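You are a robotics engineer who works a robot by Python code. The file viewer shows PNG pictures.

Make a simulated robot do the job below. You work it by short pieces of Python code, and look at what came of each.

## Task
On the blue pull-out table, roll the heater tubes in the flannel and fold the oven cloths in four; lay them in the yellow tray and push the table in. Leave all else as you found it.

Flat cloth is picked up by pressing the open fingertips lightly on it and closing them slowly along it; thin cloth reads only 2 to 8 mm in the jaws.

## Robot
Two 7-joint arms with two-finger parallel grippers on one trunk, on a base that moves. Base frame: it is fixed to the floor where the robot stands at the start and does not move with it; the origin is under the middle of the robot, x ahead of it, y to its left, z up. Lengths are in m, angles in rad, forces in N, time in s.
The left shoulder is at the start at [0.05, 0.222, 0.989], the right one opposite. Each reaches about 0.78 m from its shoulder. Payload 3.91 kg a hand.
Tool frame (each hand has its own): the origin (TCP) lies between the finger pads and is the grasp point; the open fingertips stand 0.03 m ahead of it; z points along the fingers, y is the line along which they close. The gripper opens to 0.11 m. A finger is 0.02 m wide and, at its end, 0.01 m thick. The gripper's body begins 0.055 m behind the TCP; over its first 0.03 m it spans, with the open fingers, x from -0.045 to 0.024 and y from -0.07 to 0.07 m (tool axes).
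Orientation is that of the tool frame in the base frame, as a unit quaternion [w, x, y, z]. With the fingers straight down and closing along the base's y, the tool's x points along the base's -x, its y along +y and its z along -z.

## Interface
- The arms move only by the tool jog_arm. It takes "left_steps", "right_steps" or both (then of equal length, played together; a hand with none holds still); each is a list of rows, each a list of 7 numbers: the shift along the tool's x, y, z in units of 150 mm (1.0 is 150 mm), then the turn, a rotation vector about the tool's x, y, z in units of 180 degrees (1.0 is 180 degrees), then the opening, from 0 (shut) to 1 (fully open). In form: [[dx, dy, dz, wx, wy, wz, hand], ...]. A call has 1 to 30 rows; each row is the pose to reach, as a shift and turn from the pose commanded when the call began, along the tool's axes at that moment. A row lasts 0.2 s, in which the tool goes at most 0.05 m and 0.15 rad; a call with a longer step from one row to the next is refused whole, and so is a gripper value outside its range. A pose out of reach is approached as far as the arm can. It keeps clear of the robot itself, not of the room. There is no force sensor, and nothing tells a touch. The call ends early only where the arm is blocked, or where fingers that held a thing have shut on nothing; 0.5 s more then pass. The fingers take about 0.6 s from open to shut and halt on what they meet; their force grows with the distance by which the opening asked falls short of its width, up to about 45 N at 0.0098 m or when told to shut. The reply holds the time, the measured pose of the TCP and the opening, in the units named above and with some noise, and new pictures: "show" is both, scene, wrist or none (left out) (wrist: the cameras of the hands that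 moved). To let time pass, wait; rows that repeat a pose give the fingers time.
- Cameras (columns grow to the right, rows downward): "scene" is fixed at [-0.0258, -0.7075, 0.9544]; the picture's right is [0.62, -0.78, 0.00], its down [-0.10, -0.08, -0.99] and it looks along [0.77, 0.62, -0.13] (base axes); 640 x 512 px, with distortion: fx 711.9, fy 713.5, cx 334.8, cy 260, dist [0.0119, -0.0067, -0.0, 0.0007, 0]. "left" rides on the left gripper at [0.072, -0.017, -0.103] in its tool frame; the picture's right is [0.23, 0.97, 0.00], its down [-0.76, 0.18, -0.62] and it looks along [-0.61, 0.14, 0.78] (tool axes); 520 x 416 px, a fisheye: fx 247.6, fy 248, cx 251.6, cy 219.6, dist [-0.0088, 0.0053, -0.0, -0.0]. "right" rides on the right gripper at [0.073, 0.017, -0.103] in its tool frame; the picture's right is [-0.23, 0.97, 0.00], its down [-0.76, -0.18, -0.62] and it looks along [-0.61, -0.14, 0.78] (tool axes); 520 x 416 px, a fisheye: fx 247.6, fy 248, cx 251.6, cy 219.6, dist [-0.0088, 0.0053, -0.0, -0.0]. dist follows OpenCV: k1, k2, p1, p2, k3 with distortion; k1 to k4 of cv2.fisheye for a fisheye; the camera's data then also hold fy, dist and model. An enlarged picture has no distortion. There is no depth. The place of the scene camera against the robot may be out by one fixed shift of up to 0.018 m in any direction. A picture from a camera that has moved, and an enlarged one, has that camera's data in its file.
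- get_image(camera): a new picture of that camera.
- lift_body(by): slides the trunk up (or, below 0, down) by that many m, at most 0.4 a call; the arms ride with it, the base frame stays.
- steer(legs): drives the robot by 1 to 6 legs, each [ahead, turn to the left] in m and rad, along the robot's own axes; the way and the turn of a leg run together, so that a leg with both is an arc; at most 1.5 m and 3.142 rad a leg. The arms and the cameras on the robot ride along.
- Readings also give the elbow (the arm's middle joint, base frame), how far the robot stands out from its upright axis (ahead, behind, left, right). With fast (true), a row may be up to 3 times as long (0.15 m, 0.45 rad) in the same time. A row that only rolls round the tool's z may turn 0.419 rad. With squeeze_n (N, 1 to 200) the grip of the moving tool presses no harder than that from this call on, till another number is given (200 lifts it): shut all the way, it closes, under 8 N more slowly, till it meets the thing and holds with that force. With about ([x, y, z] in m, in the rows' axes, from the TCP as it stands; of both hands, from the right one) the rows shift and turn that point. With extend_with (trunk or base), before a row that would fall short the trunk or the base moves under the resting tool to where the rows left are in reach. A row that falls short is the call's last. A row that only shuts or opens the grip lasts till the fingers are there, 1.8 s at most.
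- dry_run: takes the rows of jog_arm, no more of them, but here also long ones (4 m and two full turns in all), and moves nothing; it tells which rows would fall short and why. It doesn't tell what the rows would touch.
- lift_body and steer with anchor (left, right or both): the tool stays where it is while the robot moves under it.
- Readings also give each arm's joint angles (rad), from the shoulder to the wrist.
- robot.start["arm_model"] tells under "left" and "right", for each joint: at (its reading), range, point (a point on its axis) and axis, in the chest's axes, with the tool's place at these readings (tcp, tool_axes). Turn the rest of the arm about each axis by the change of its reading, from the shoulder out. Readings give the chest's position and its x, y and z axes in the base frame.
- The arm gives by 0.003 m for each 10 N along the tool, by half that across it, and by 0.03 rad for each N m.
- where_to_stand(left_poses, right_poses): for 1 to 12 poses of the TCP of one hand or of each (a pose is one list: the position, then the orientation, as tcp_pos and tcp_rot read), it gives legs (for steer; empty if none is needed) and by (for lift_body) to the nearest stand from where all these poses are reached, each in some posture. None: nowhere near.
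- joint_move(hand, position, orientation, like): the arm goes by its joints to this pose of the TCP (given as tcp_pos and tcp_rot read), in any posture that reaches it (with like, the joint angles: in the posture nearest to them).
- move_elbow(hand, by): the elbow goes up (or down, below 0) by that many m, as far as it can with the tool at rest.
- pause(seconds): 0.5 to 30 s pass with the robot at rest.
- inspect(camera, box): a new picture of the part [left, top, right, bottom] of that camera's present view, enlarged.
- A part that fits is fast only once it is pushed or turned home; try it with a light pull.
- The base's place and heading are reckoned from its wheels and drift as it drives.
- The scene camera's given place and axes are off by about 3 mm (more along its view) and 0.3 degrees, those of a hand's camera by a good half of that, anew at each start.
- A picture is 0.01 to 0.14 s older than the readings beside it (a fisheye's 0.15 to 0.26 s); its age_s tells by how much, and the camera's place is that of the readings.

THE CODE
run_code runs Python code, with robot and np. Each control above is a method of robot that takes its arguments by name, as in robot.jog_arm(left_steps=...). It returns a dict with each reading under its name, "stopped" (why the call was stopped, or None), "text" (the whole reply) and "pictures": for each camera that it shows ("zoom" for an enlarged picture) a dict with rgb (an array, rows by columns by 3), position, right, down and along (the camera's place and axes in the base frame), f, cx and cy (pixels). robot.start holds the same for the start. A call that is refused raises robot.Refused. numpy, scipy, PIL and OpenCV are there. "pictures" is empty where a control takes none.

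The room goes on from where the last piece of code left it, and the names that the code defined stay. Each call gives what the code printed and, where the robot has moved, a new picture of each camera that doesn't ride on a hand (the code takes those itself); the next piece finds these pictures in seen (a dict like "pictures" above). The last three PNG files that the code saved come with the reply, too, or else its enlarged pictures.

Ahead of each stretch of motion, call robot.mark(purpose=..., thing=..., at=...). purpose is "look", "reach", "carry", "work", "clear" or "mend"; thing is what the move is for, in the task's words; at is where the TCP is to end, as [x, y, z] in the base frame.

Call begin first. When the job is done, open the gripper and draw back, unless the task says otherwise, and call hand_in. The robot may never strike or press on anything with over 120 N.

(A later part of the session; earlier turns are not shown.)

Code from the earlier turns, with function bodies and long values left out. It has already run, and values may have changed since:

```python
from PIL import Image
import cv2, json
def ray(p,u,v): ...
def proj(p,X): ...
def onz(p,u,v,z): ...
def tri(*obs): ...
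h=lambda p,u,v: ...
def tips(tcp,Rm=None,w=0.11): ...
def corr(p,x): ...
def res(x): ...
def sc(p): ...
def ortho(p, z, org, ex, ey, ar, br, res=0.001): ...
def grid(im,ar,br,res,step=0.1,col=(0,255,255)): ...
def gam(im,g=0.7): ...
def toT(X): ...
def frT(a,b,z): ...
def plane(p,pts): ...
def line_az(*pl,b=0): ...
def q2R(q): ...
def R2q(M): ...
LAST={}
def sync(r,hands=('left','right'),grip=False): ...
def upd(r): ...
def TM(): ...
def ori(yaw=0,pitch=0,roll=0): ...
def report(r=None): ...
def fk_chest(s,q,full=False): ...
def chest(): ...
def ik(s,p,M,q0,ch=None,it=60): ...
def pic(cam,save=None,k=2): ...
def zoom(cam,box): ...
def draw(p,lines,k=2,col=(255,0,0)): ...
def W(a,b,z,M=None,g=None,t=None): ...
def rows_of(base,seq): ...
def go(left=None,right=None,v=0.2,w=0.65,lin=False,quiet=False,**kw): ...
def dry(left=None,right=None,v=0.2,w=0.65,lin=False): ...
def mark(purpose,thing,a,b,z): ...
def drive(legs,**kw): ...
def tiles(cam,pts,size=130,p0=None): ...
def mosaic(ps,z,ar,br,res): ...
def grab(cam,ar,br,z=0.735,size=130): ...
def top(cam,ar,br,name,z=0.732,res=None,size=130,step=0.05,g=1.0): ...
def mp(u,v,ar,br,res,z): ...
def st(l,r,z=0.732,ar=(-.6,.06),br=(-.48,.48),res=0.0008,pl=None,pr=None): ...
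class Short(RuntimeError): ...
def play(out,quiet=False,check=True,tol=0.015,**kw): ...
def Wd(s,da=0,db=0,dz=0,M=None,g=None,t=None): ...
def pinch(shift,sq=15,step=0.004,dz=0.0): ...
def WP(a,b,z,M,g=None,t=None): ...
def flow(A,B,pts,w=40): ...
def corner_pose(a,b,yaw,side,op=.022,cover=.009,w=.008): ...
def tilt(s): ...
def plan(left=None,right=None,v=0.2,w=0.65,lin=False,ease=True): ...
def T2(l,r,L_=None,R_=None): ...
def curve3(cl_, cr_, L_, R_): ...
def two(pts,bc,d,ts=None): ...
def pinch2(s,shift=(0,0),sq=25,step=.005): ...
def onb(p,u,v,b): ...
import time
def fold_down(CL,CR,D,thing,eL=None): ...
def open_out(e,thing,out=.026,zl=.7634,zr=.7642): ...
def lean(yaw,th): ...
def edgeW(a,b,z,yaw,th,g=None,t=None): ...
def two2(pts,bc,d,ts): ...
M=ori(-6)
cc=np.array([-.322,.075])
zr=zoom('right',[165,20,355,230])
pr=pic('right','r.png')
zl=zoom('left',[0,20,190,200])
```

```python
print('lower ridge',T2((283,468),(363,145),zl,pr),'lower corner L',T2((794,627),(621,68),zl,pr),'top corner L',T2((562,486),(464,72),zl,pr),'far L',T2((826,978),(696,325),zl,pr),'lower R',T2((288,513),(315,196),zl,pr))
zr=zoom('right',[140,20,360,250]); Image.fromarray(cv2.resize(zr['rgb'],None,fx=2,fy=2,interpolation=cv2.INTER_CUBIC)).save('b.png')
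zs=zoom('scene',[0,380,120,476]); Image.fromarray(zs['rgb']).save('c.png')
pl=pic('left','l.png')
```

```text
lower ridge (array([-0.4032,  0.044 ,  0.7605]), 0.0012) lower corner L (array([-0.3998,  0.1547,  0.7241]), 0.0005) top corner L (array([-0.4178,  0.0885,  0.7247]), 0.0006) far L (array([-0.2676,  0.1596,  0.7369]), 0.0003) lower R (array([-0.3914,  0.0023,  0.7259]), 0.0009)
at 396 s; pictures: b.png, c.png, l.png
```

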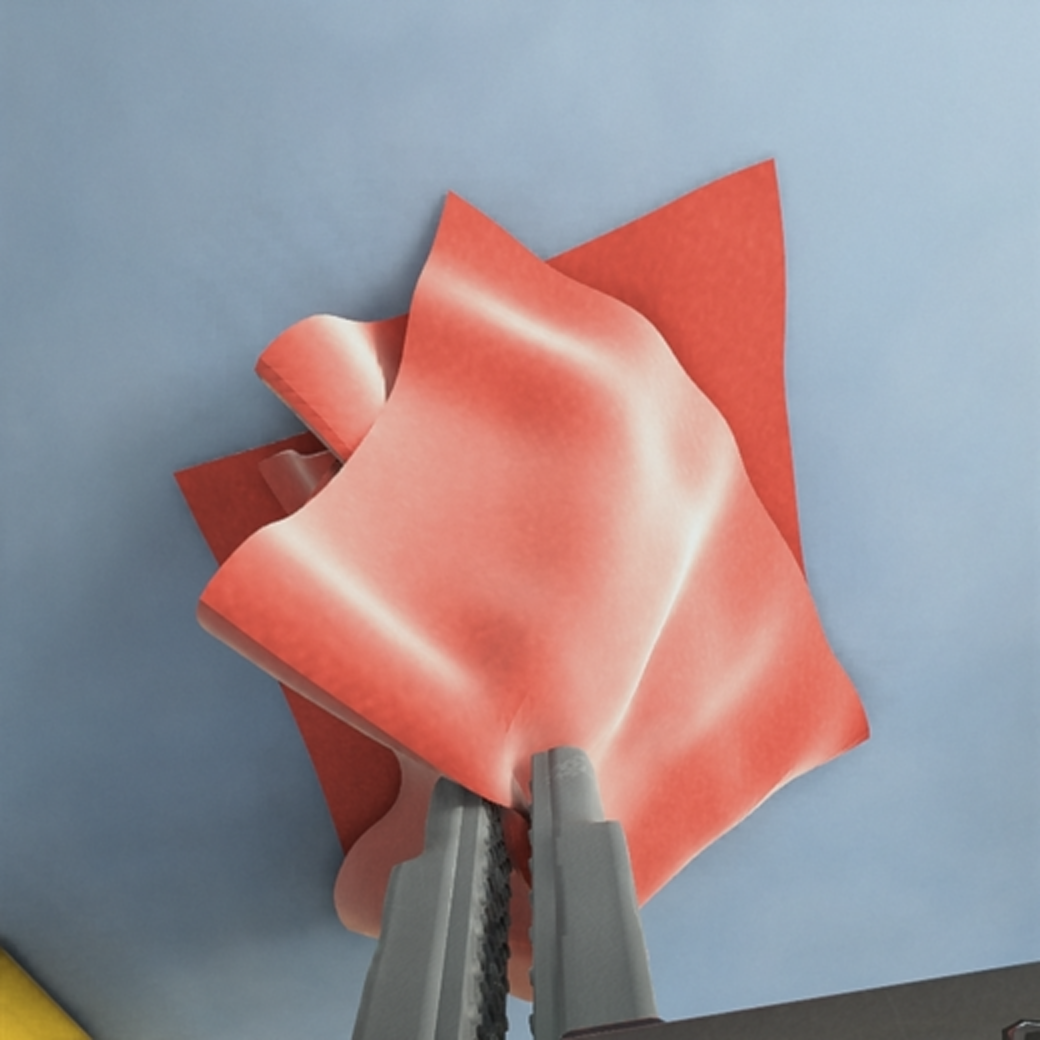

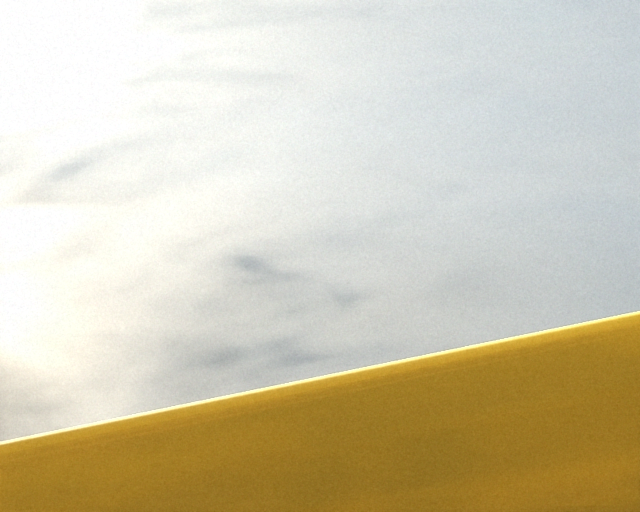

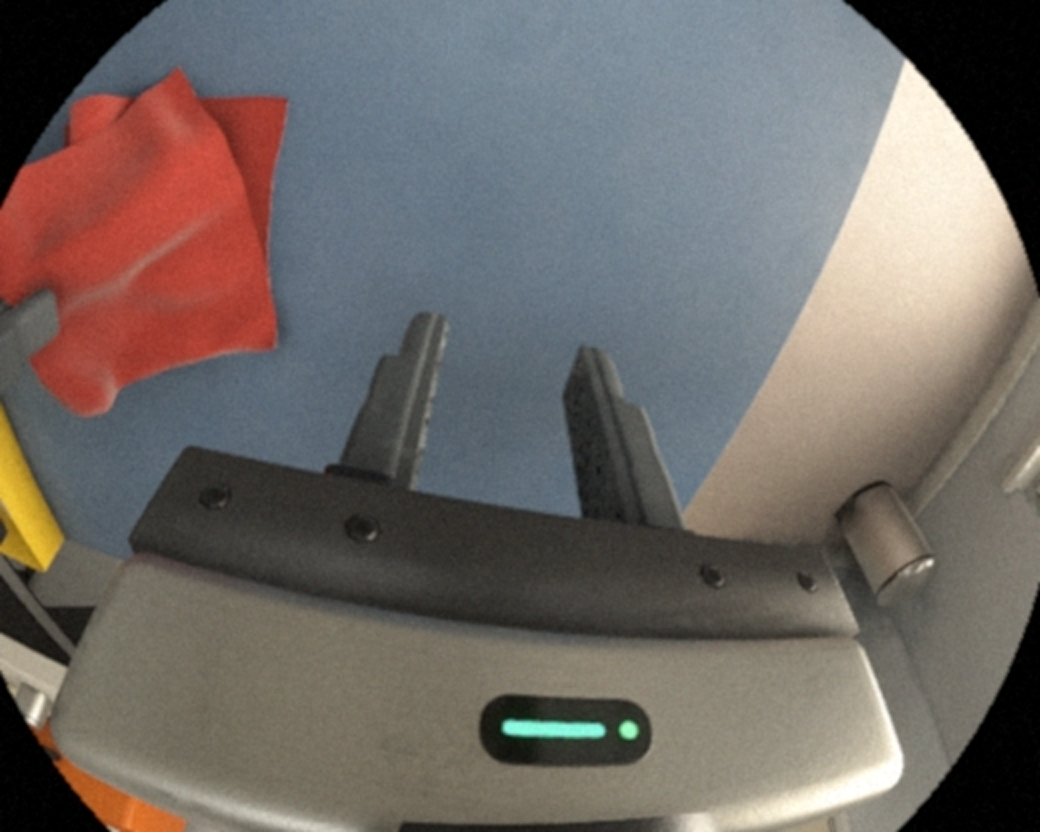

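```python
mark('mend','red oven cloth',-.19,.075,.83)
go(right=[WP(-.29,.075,.84,ori(-4),0),WP(-.235,.075,.83,ori(-2,3),0),WP(-.19,.075,.795,ori(0,6),0)],v=.15)
time.sleep(.4)
pl=pic('left','l.png'); pr=pic('right','r.png')
```

```text
left T [-0.3384  0.2743  0.861 ] err [ 0.0016 -0.0007  0.001 ] rot err 0.01 w 0.0396 q [1.97, 0.829, -1.878, 1.876, -1.328, 1.485, -2.149] elb [-0.514  0.504  1.07 ]
right T [-0.1932  0.0744  0.8235] err [-0.0001 -0.0006 -0.0013] rot err 0.002 w 0.0073 q [1.693, 0.007, -1.751, 0.874, 1.703, -1.445, 0.86] elb [-0.417 -0.129  1.025]
base [-0.7625  0.0751  0.    ] 0.02 chest [-0.247, 0.0272, 0.9922] clock 397.5 stopped None
at 398 s; pictures: scene, l.png, r.png
```

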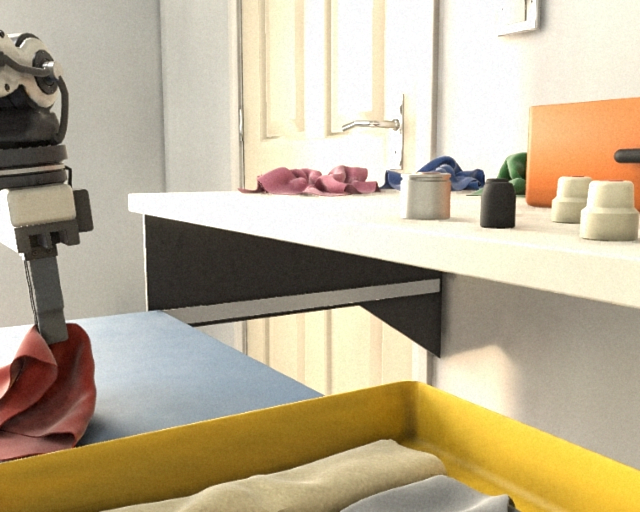

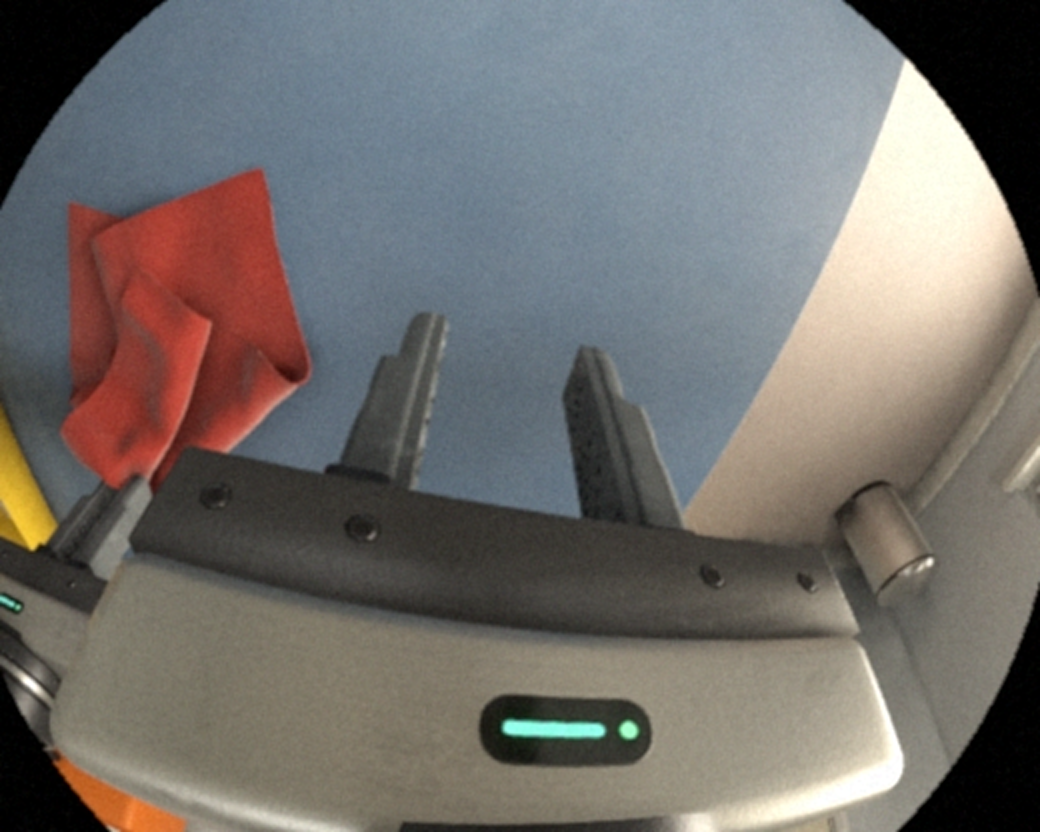

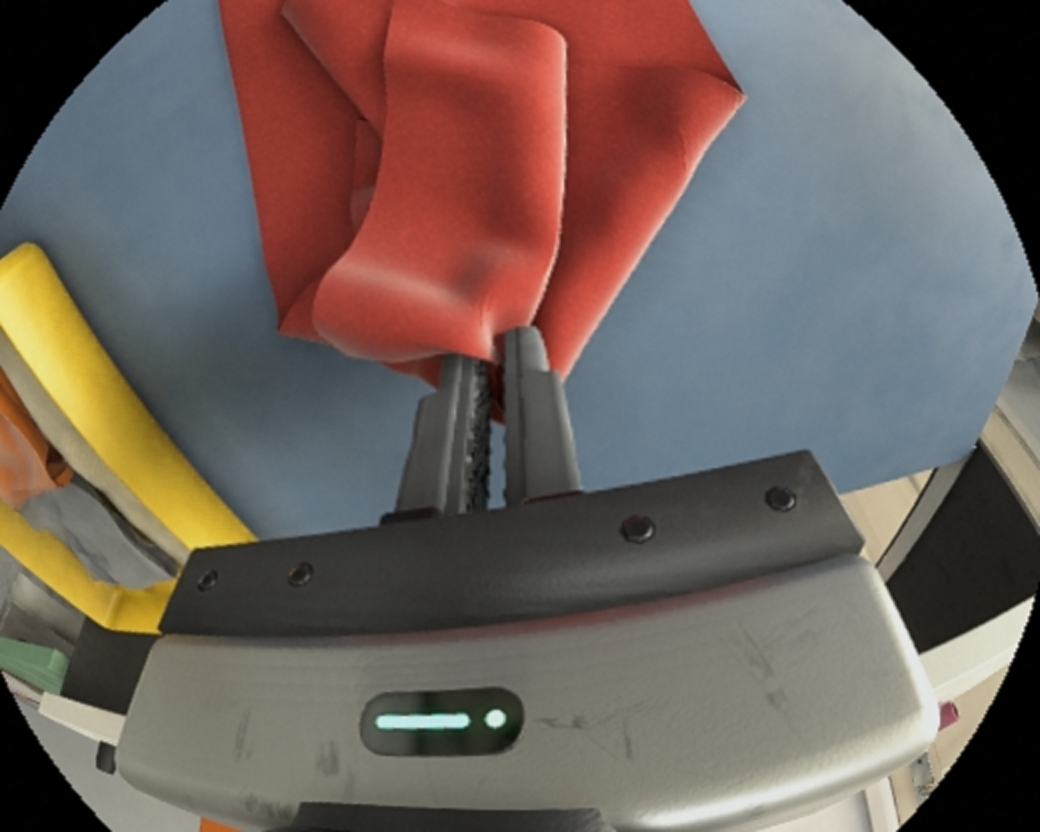

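```python
print('L',toT(onz(*h(pl,261,168),.732)),'side',toT(onz(*h(pl,305,355),.732)),'hem',toT(onz(*h(pl,170,200),.733)))
print('R',toT(onz(*h(pl,69,203),.732)),'side',toT(onz(*h(pl,71,380),.732)),'hem',toT(onz(*h(pl,125,216),.732)),'top corner',toT(onz(*h(pl,135,265),.738)))
```

```text
L [-0.3654  0.1472  0.732 ] side [-0.2624  0.1763  0.732 ] hem [-0.3465  0.0921  0.733 ]
R [-0.3445  0.0094  0.732 ] side [-0.2108 -0.0242  0.732 ] hem [-0.3363  0.0575  0.732 ] top corner [-0.3089  0.0672  0.738 ]
at 398 s; pictures: none, as the robot has not moved
```

```python
mark('mend','red oven cloth',-.18,.075,.80)
go(right=[WP(-.176,.075,.772,ori(0,10),0,t=.4),WP(-.174,.075,.773,ori(0,10),.035,t=.4)],quiet=True)
c,u=corner_pose(-0.3654,0.1472,18,-1,op=.040,cover=.009,w=.009); c=c-np.array([.0015,0]); print(c,u)
mark('mend','red oven cloth',c[0],c[1],.80)
go(right=[WP(-.176,.07,.83,ori(0,8),.04,t=.6),WP(-.24,-.02,.835,ori(-6,2),.04,t=.8),W(-.31,-.07,.85,ori(-11),.04,t=.8)],
   left=[W(-.342,.268,.858,ori(3),.04,t=.6),W(-.348,.21,.845,ori(11),.04,t=.8),W(c[0],c[1]+.004,.80,ori(18),.04,t=.8)])
time.sleep(.3)
pl=pic('left','l.png'); pr=pic('right','r.png')
top('left',(-0.42,-0.26),(-0.02,0.20),'t.png',step=.02)
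```

```text
[-0.3494  0.1224] [ 0.309  -0.9511]
left T [-0.3473  0.1257  0.7999] err [ 0.0021 -0.0007 -0.0001] rot err 0.009 w 0.0396 q [1.845, 0.374, -1.908, 1.758, -1.36, 1.307, -1.515] elb [-0.439  0.388  1.063]
right T [-0.3102 -0.0703  0.8485] err [-0.0002 -0.0003 -0.0015] rot err 0.004 w 0.0407 q [1.826, 0.648, -1.758, 1.723, 1.765, -1.508, 1.246] elb [-0.47  -0.311  1.052]
base [-0.7624  0.0751  0.    ] 0.02 chest [-0.247, 0.0271, 0.9924] clock 401.5 stopped None
t.png res 0.0002 a=-0.2600-v*res b=0.2000-u*res
at 402 s; pictures: scene, l.png, r.png, t.png
```

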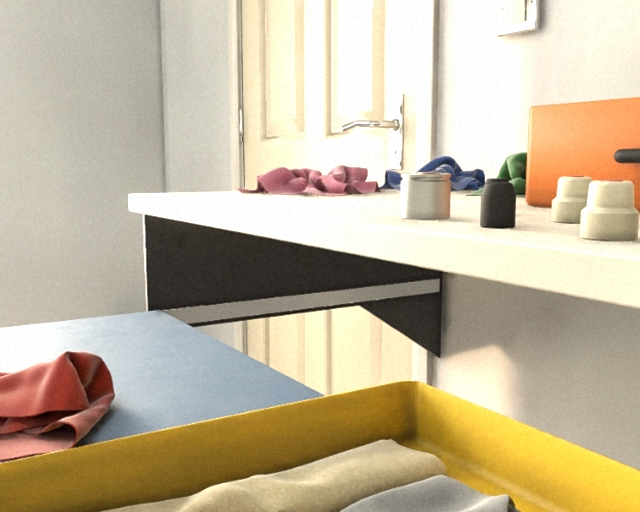

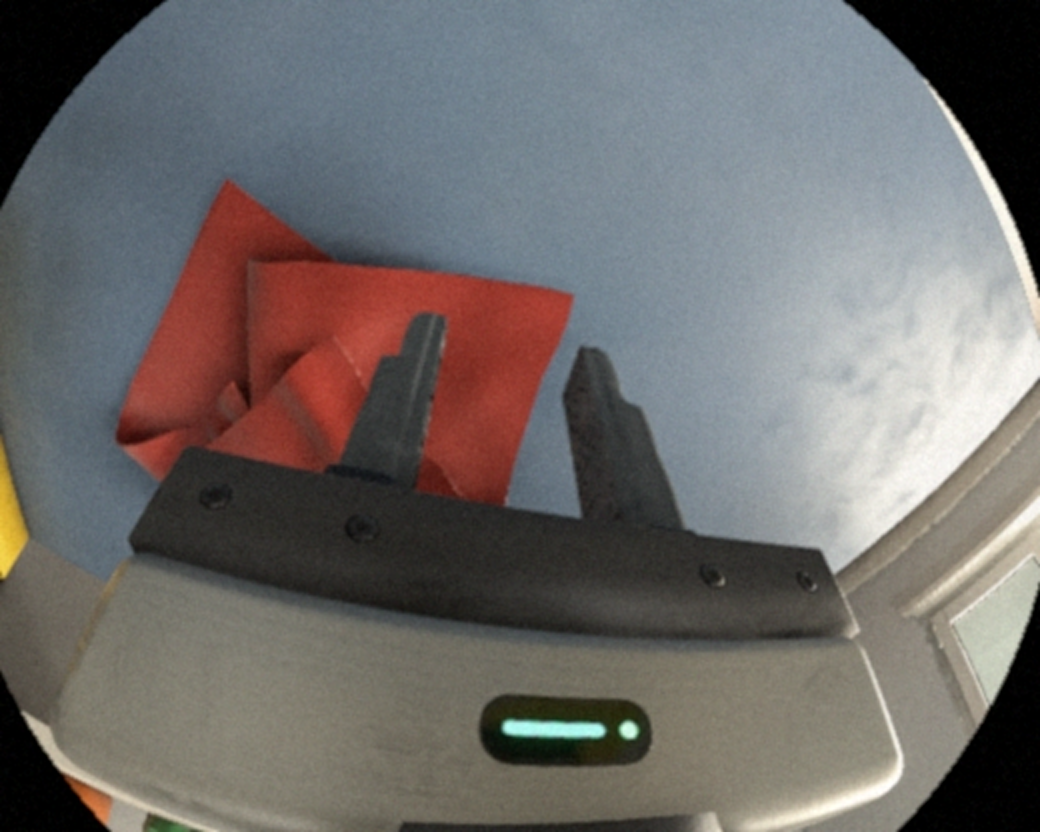

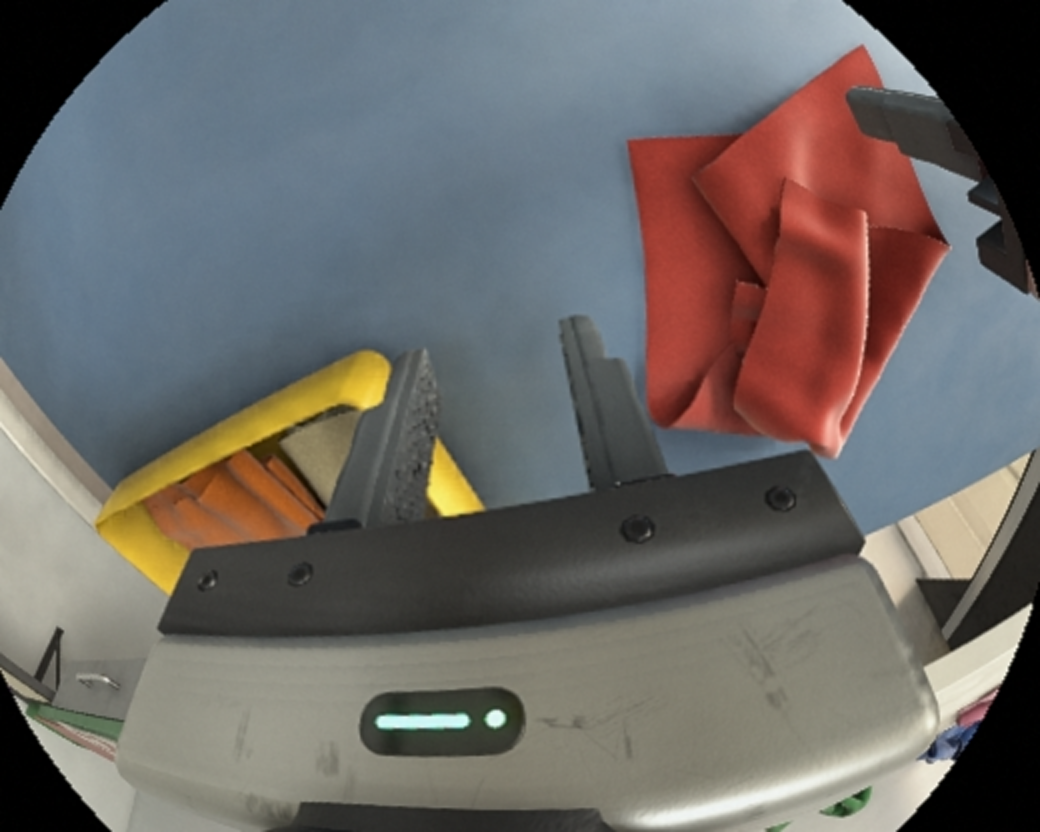

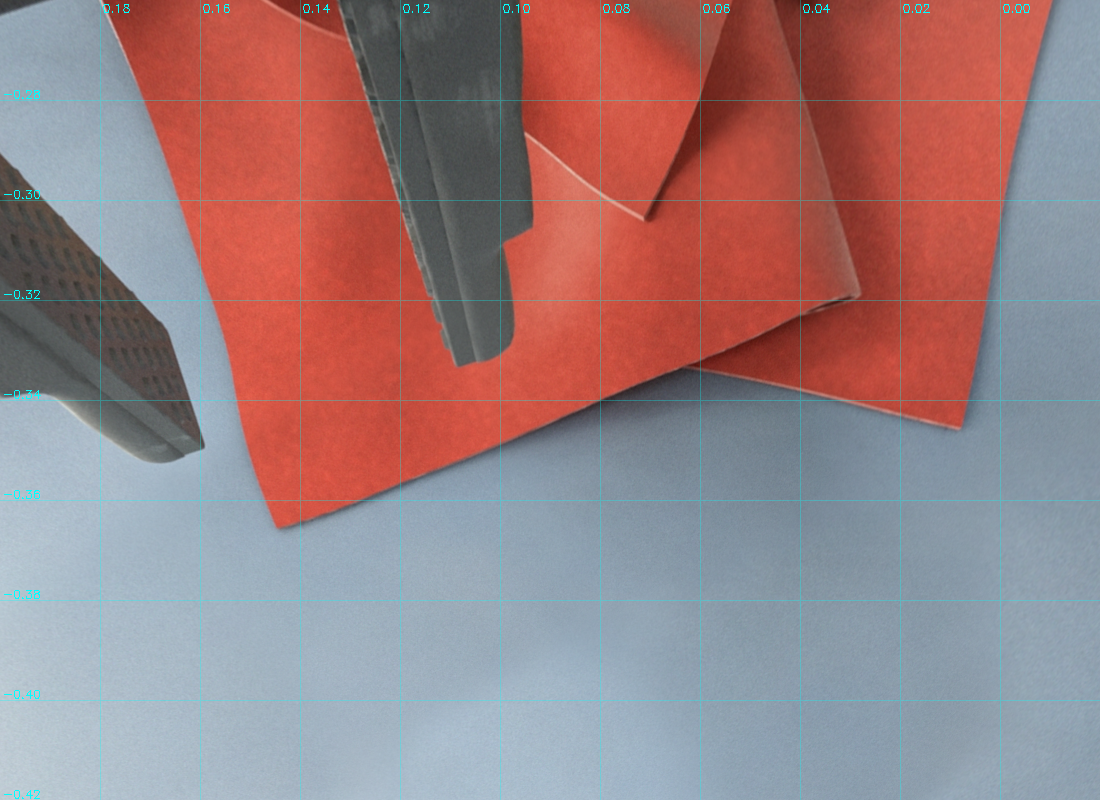

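```python
c,u=corner_pose(-0.3655,0.1445,20,-1,op=.040,cover=.009,w=.009); c=c-np.array([.002,0]); print(c,u)
M=ori(20)
mark('mend','red oven cloth',c[0],c[1],.759)
go(left=[W(c[0],c[1],.772,M,.04,t=.4),W(c[0],c[1],.759,M,.04,t=.4)],quiet=True)
pinch2('left',shift=u*.005,sq=20,step=.0065)
if LAST['left_gripper_width']>.0012:
    mark('mend','red oven cloth',-.35,.22,.785)
    go(left=[Wd('left',0,.002,.004,g=0,t=.4),W(-.35,.155,.785,ori(13),0,t=.4),W(-.35,.22,.785,ori(2),0,t=.6)],
       right=[Wd('right',0,.003,0,t=.4),W(-.32,-.035,.84,ori(-8),.04,t=.4),W(-.335,.025,.805,ori(-3),.04,t=.6)],squeeze_n=20)
time.sleep(.3)
pr=pic('right','r.png')
top('right',(-0.41,-0.25),(-0.04,0.18),'t.png',step=.02)
```

```text
[-0.3491  0.1203] [ 0.342  -0.9397]
left width 0.0024 z 0.7616 clock 410.4
left T [-0.3479  0.22    0.7859] err [ 0.0021 -0.      0.0009] rot err 0.007 w 0.0024 q [1.854, 0.663, -1.974, 1.897, -1.431, 1.295, -1.937] elb [-0.476  0.466  1.053]
right T [-0.3354  0.0246  0.8036] err [-0.0004 -0.0004 -0.0014] rot err 0.005 w 0.0407 q [1.745, 0.393, -1.78, 1.707, 1.712, -1.414, 1.339] elb [-0.434 -0.243  1.037]
base [-0.7625  0.0751  0.    ] 0.02 chest [-0.247, 0.0271, 0.9918] clock 412.6 stopped None
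t.png res 0.0002 a=-0.2500-v*res b=0.1800-u*res
at 413 s; pictures: scene, r.png, t.png
```

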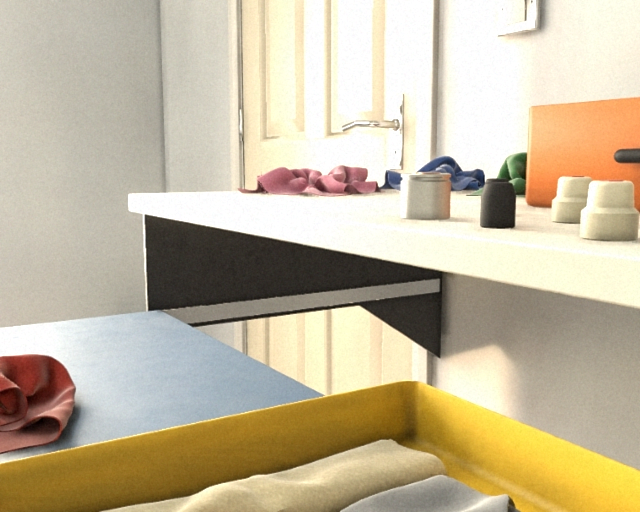

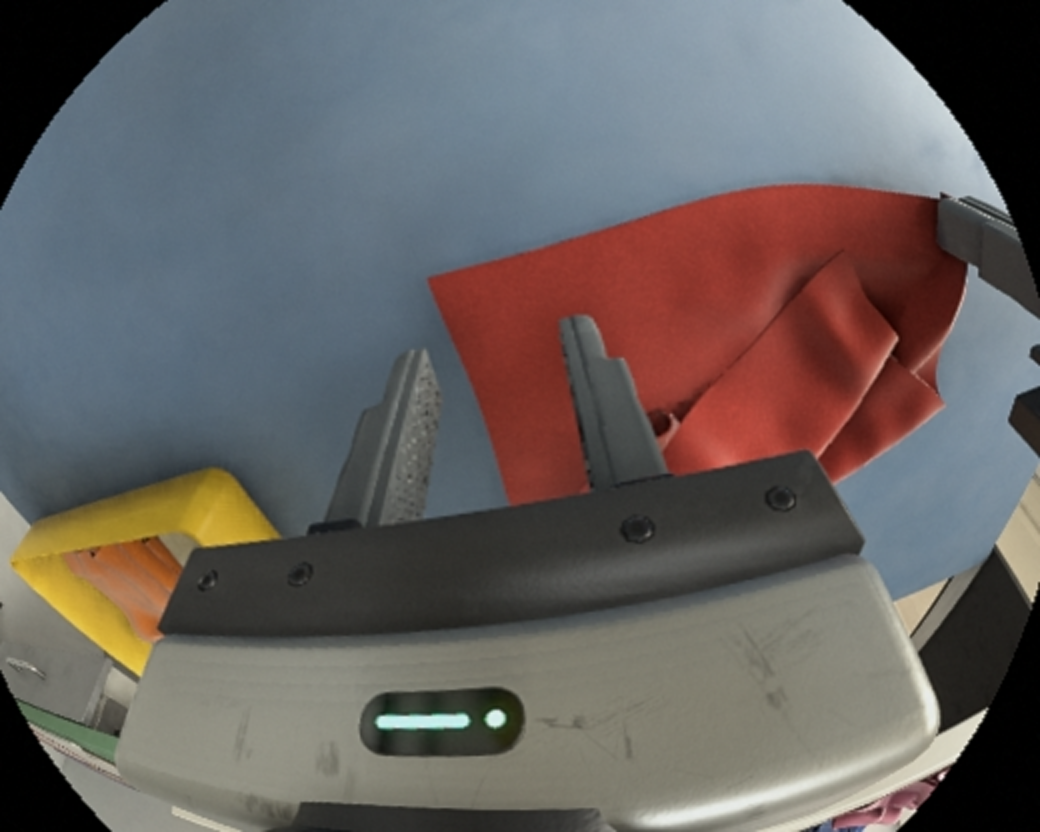

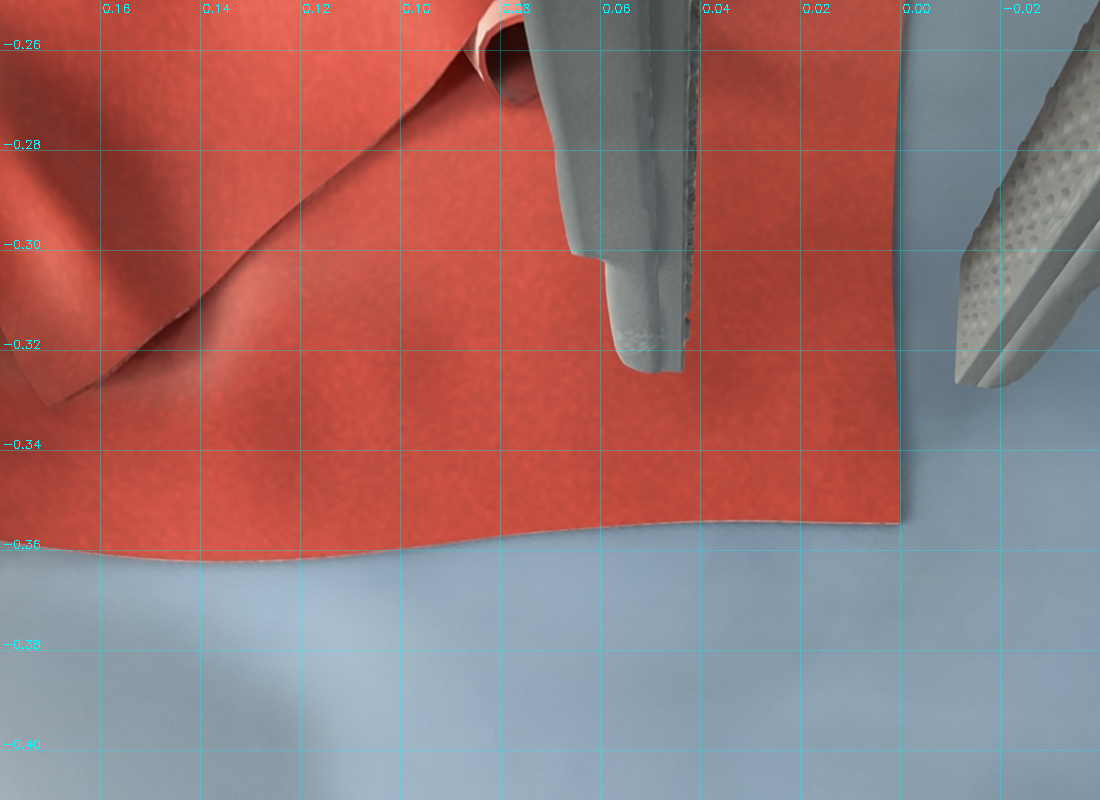

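```python
c,u=corner_pose(-0.3547,0.0002,0,+1,op=.040,cover=.008,w=.009); print(c,u)
M=ori(0)
mark('mend','red oven cloth',c[0],c[1],.759)
go(right=[W(c[0],c[1],.772,M,.04,t=.6),W(c[0],c[1],.759,M,.04,t=.4)],quiet=True)
pinch2('right',shift=u*.017,sq=20,step=.0065)
if LAST['right_gripper_width']>.0012:
    D=.177; BC=.085
    mark('mend','red oven cloth',-.425,BC-D/2,1.065)
    Lw=[WP(-.351,.219,.765,ori(1),0),WP(-.37,.11+D/2,.87,ori(0,3),0),WP(-.405,BC+D/2,.97,ori(0,8),0),WP(-.42,BC+D/2,1.035,ori(0,10),0)]
    Rw=[WP(-.347,.044,.755,ori(0),0),WP(-.37,.11-D/2,.87,ori(0,3),0),WP(-.405,BC-D/2,.97,ori(0,8),0),WP(-.42,BC-D/2,1.035,ori(0,10),0)]
    for x_,y_,t in zip(Lw,Rw,[.4,.8,.8,.6]): x_['t']=t; y_['t']=t
    go(left=Lw,right=Rw,squeeze_n=20)
time.sleep(.6)
pl=pic('left','l.png'); pr=pic('right','r.png')
```

```text
[-0.3457  0.0282] [-0.  1.]
right width 0.0024 z 0.7616 clock 416.4
left T [-0.4248  0.1719  1.0649] err [ 0.0004 -0.0016  0.0004] rot err 0.007 w 0.0024 q [2.389, 0.572, -1.6, 1.85, -0.963, 1.721, -1.829] elb [-0.535  0.442  1.183]
right T [-0.4256 -0.0036  1.0633] err [-0.0004 -0.0001 -0.0012] rot err 0.006 w 0.0024 q [2.25, 0.506, -1.435, 1.826, 2.105, -1.812, 1.415] elb [-0.505 -0.274  1.164]
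base [-0.7625  0.0751  0.    ] 0.02 chest [-0.2471, 0.0272, 0.9925] clock 419.6 stopped None
at 422 s; pictures: scene, l.png, r.png
```

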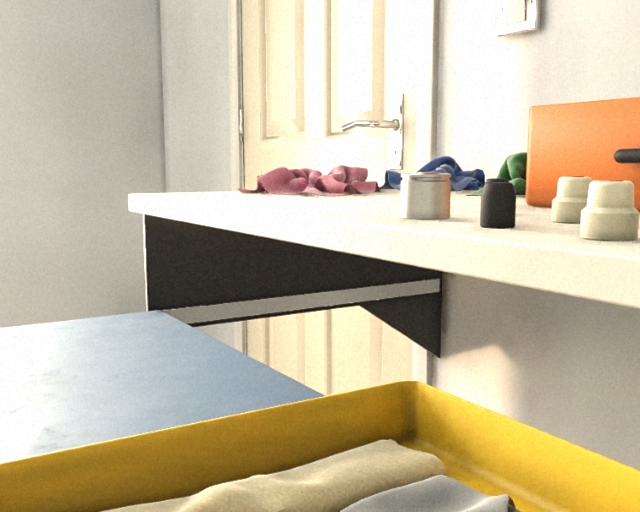

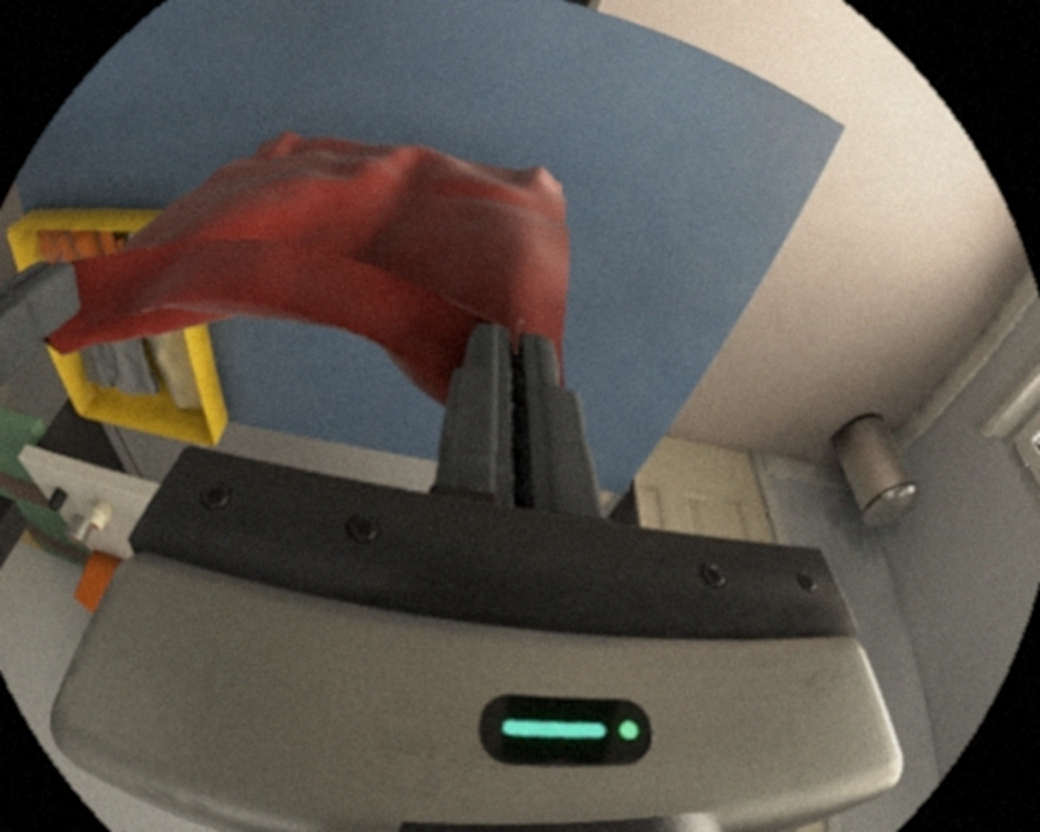

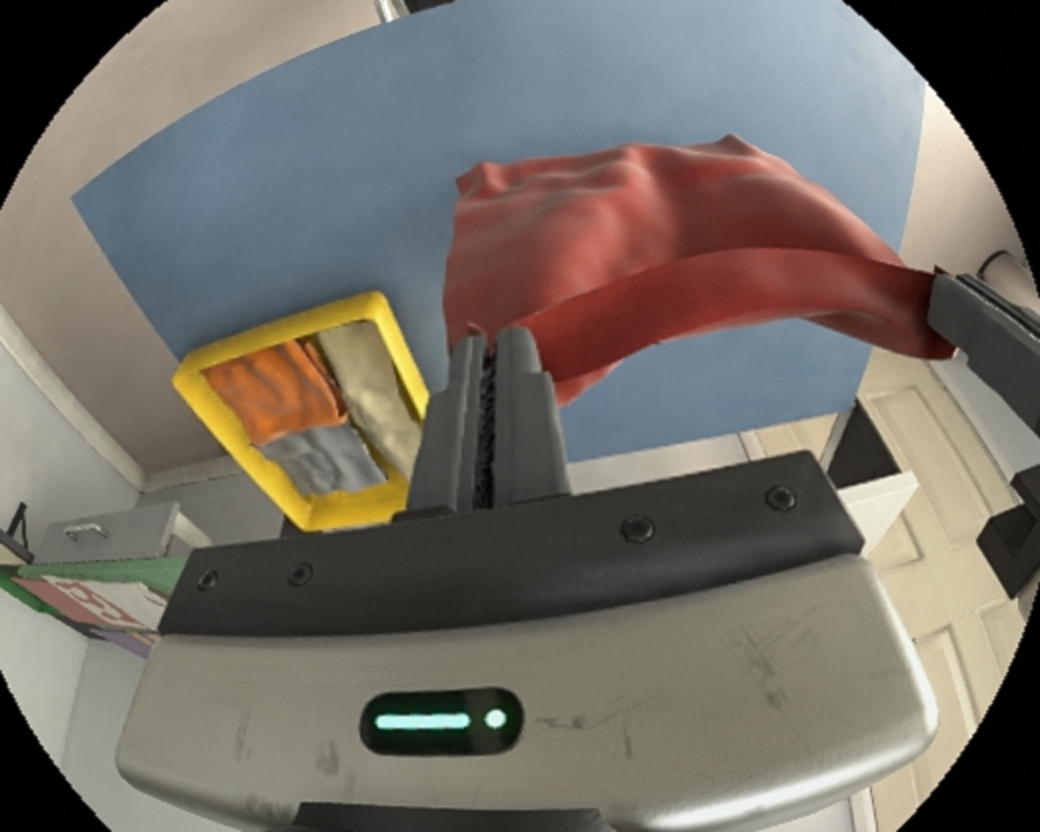

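```python
D=.179
mark('mend','red oven cloth',-.32,BC-D/2,.868)
go(**two([(-.42,1.018,10),(-.417,0.994,10),(-.365,.966,10),(-.305,.925,8),(-.255,.862,5),(-.29,.853,3),(-.32,.838,2)],BC,D,[.4,.4,.6,.6,.8,.6,.4]),squeeze_n=20,quiet=True)
time.sleep(.3)
pl=pic('left','l.png'); pr=pic('right','r.png')
im=top([pl,pr],(-0.46,-0.16),(-0.10,0.28),'t.png',step=.02)
```

```text
t.png res 0.00034545454545454544 a=-0.1600-v*res b=0.2800-u*res
at 427 s; pictures: scene, l.png, r.png, t.png
```

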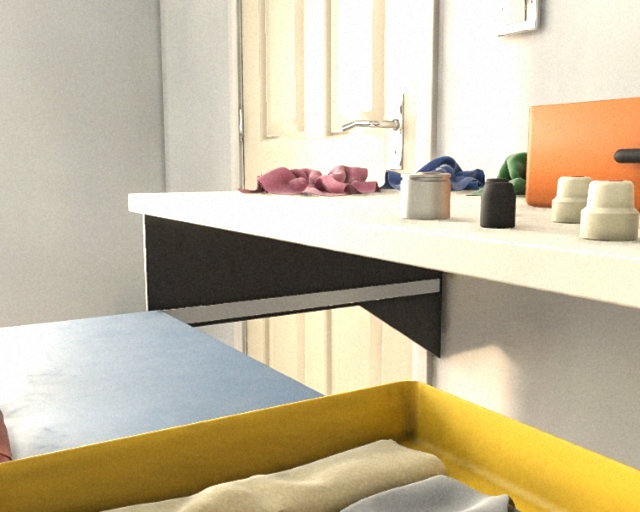

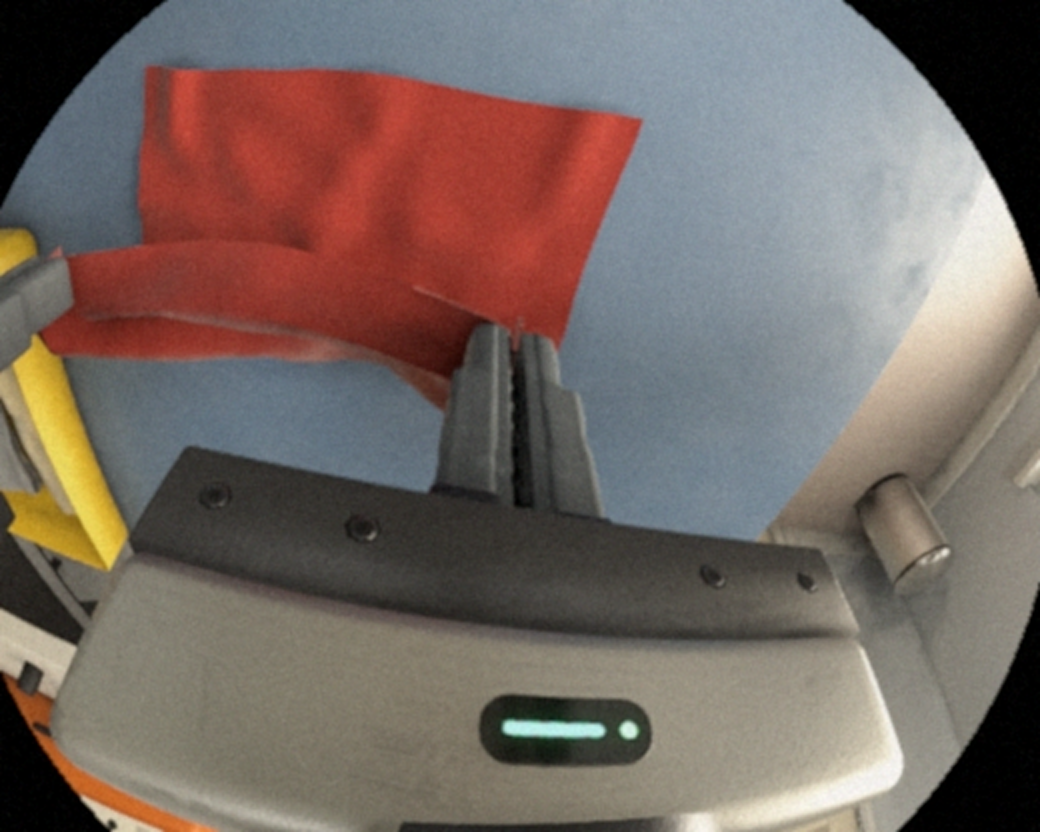

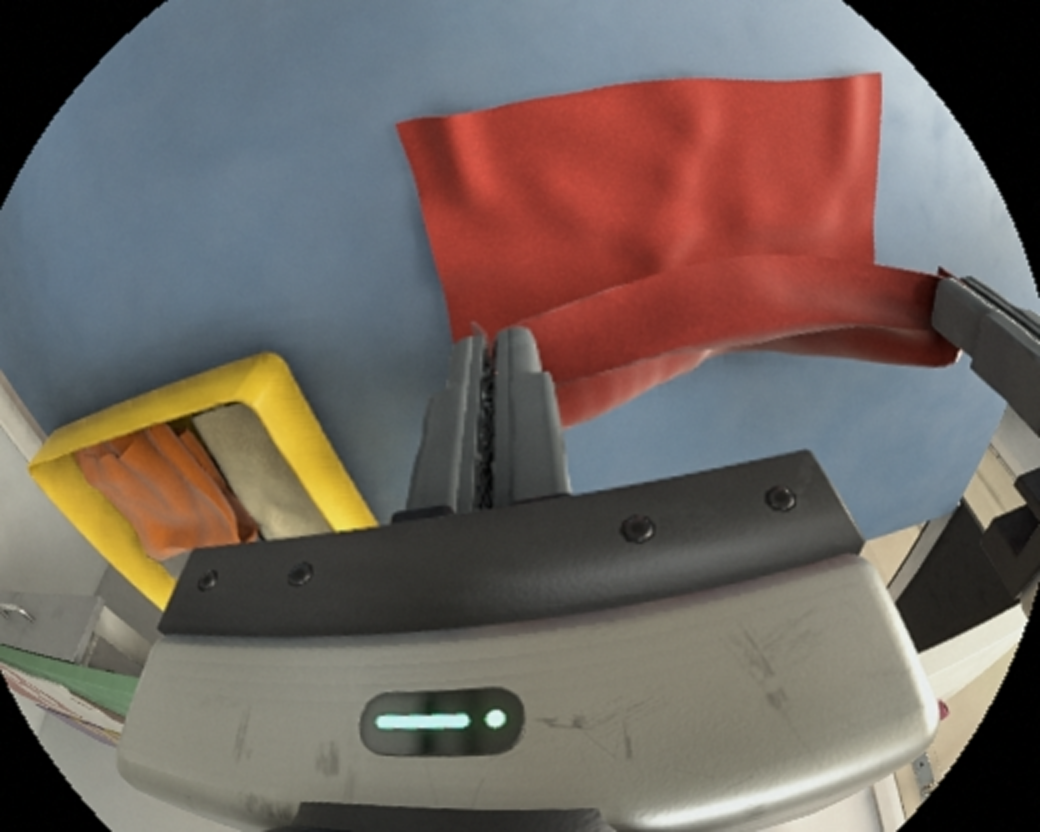

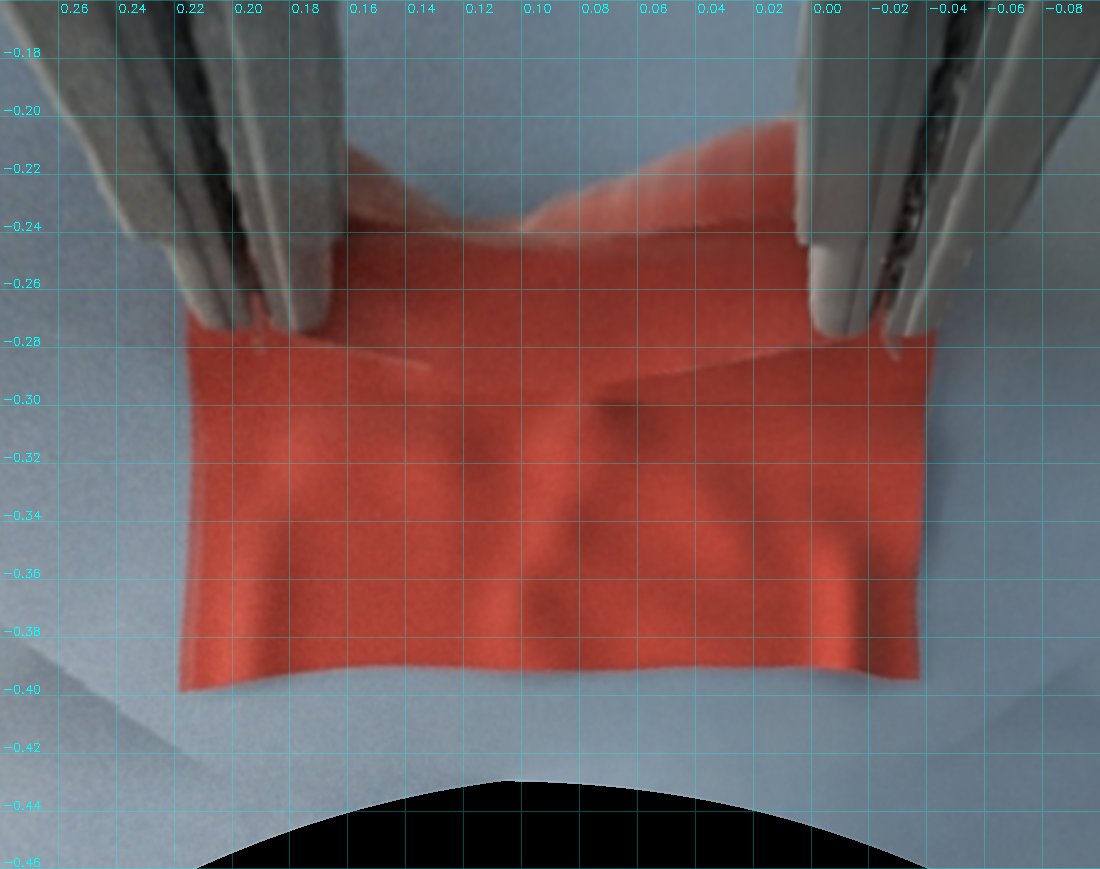

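```python
e_,n_,m_,M_=fold_down(np.array([-.395,.218]),np.array([-.391,-.037]),D,'red oven cloth')
open_out(e_,'red oven cloth')
mark('reach','red oven cloth',-.33,.085,.85)
go(left=[W(-.37,.25,.85,ori(0),.04),W(-.36,.285,.85,ori(0),.04)],right=[W(-.365,.005,.84,ori(0),.048),W(-.33,.085,.85,ori(0),.048)])
time.sleep(.3)
pl=pic('left','l.png'); pr=pic('right','r.png')
im=top([pr],(-0.46,-0.16),(-0.10,0.28),'t.png',step=.02)
```

```text
left T [-0.3863  0.1778  0.7637] err [ 0.0021 -0.0003  0.0002] rot err 0.007 w 0.0024 q [1.819, 0.56, -1.984, 1.998, -1.494, 1.237, -1.745] elb [-0.458  0.439  1.048]
right T [-0.384   0.0022  0.763 ] err [-0.0003 -0.0009 -0.0005] rot err 0.008 w 0.0024 q [1.676, 0.504, -1.819, 1.948, 1.578, -1.351, 1.419] elb [-0.444 -0.274  1.015]
base [-0.7624  0.0751  0.    ] 0.02 chest [-0.2471, 0.0272, 0.9914] clock 429.3 stopped None
left T [-0.358   0.2843  0.8509] err [ 0.002  -0.0007  0.0009] rot err 0.009 w 0.0398 q [2.021, 0.883, -1.953, 1.963, -1.326, 1.443, -2.126] elb [-0.528  0.515  1.073]
right T [-0.3306  0.0847  0.8489] err [-0.0006 -0.0003 -0.0011] rot err 0.004 w 0.0477 q [1.801, 0.202, -1.705, 1.532, 1.799, -1.496, 1.304] elb [-0.424 -0.188  1.056]
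base [-0.7625  0.0751  0.    ] 0.02 chest [-0.2471, 0.0272, 0.9911] clock 433.2 stopped None
t.png res 0.00034545454545454544 a=-0.1600-v*res b=0.2800-u*res
at 433 s; pictures: scene, l.png, r.png, t.png
```

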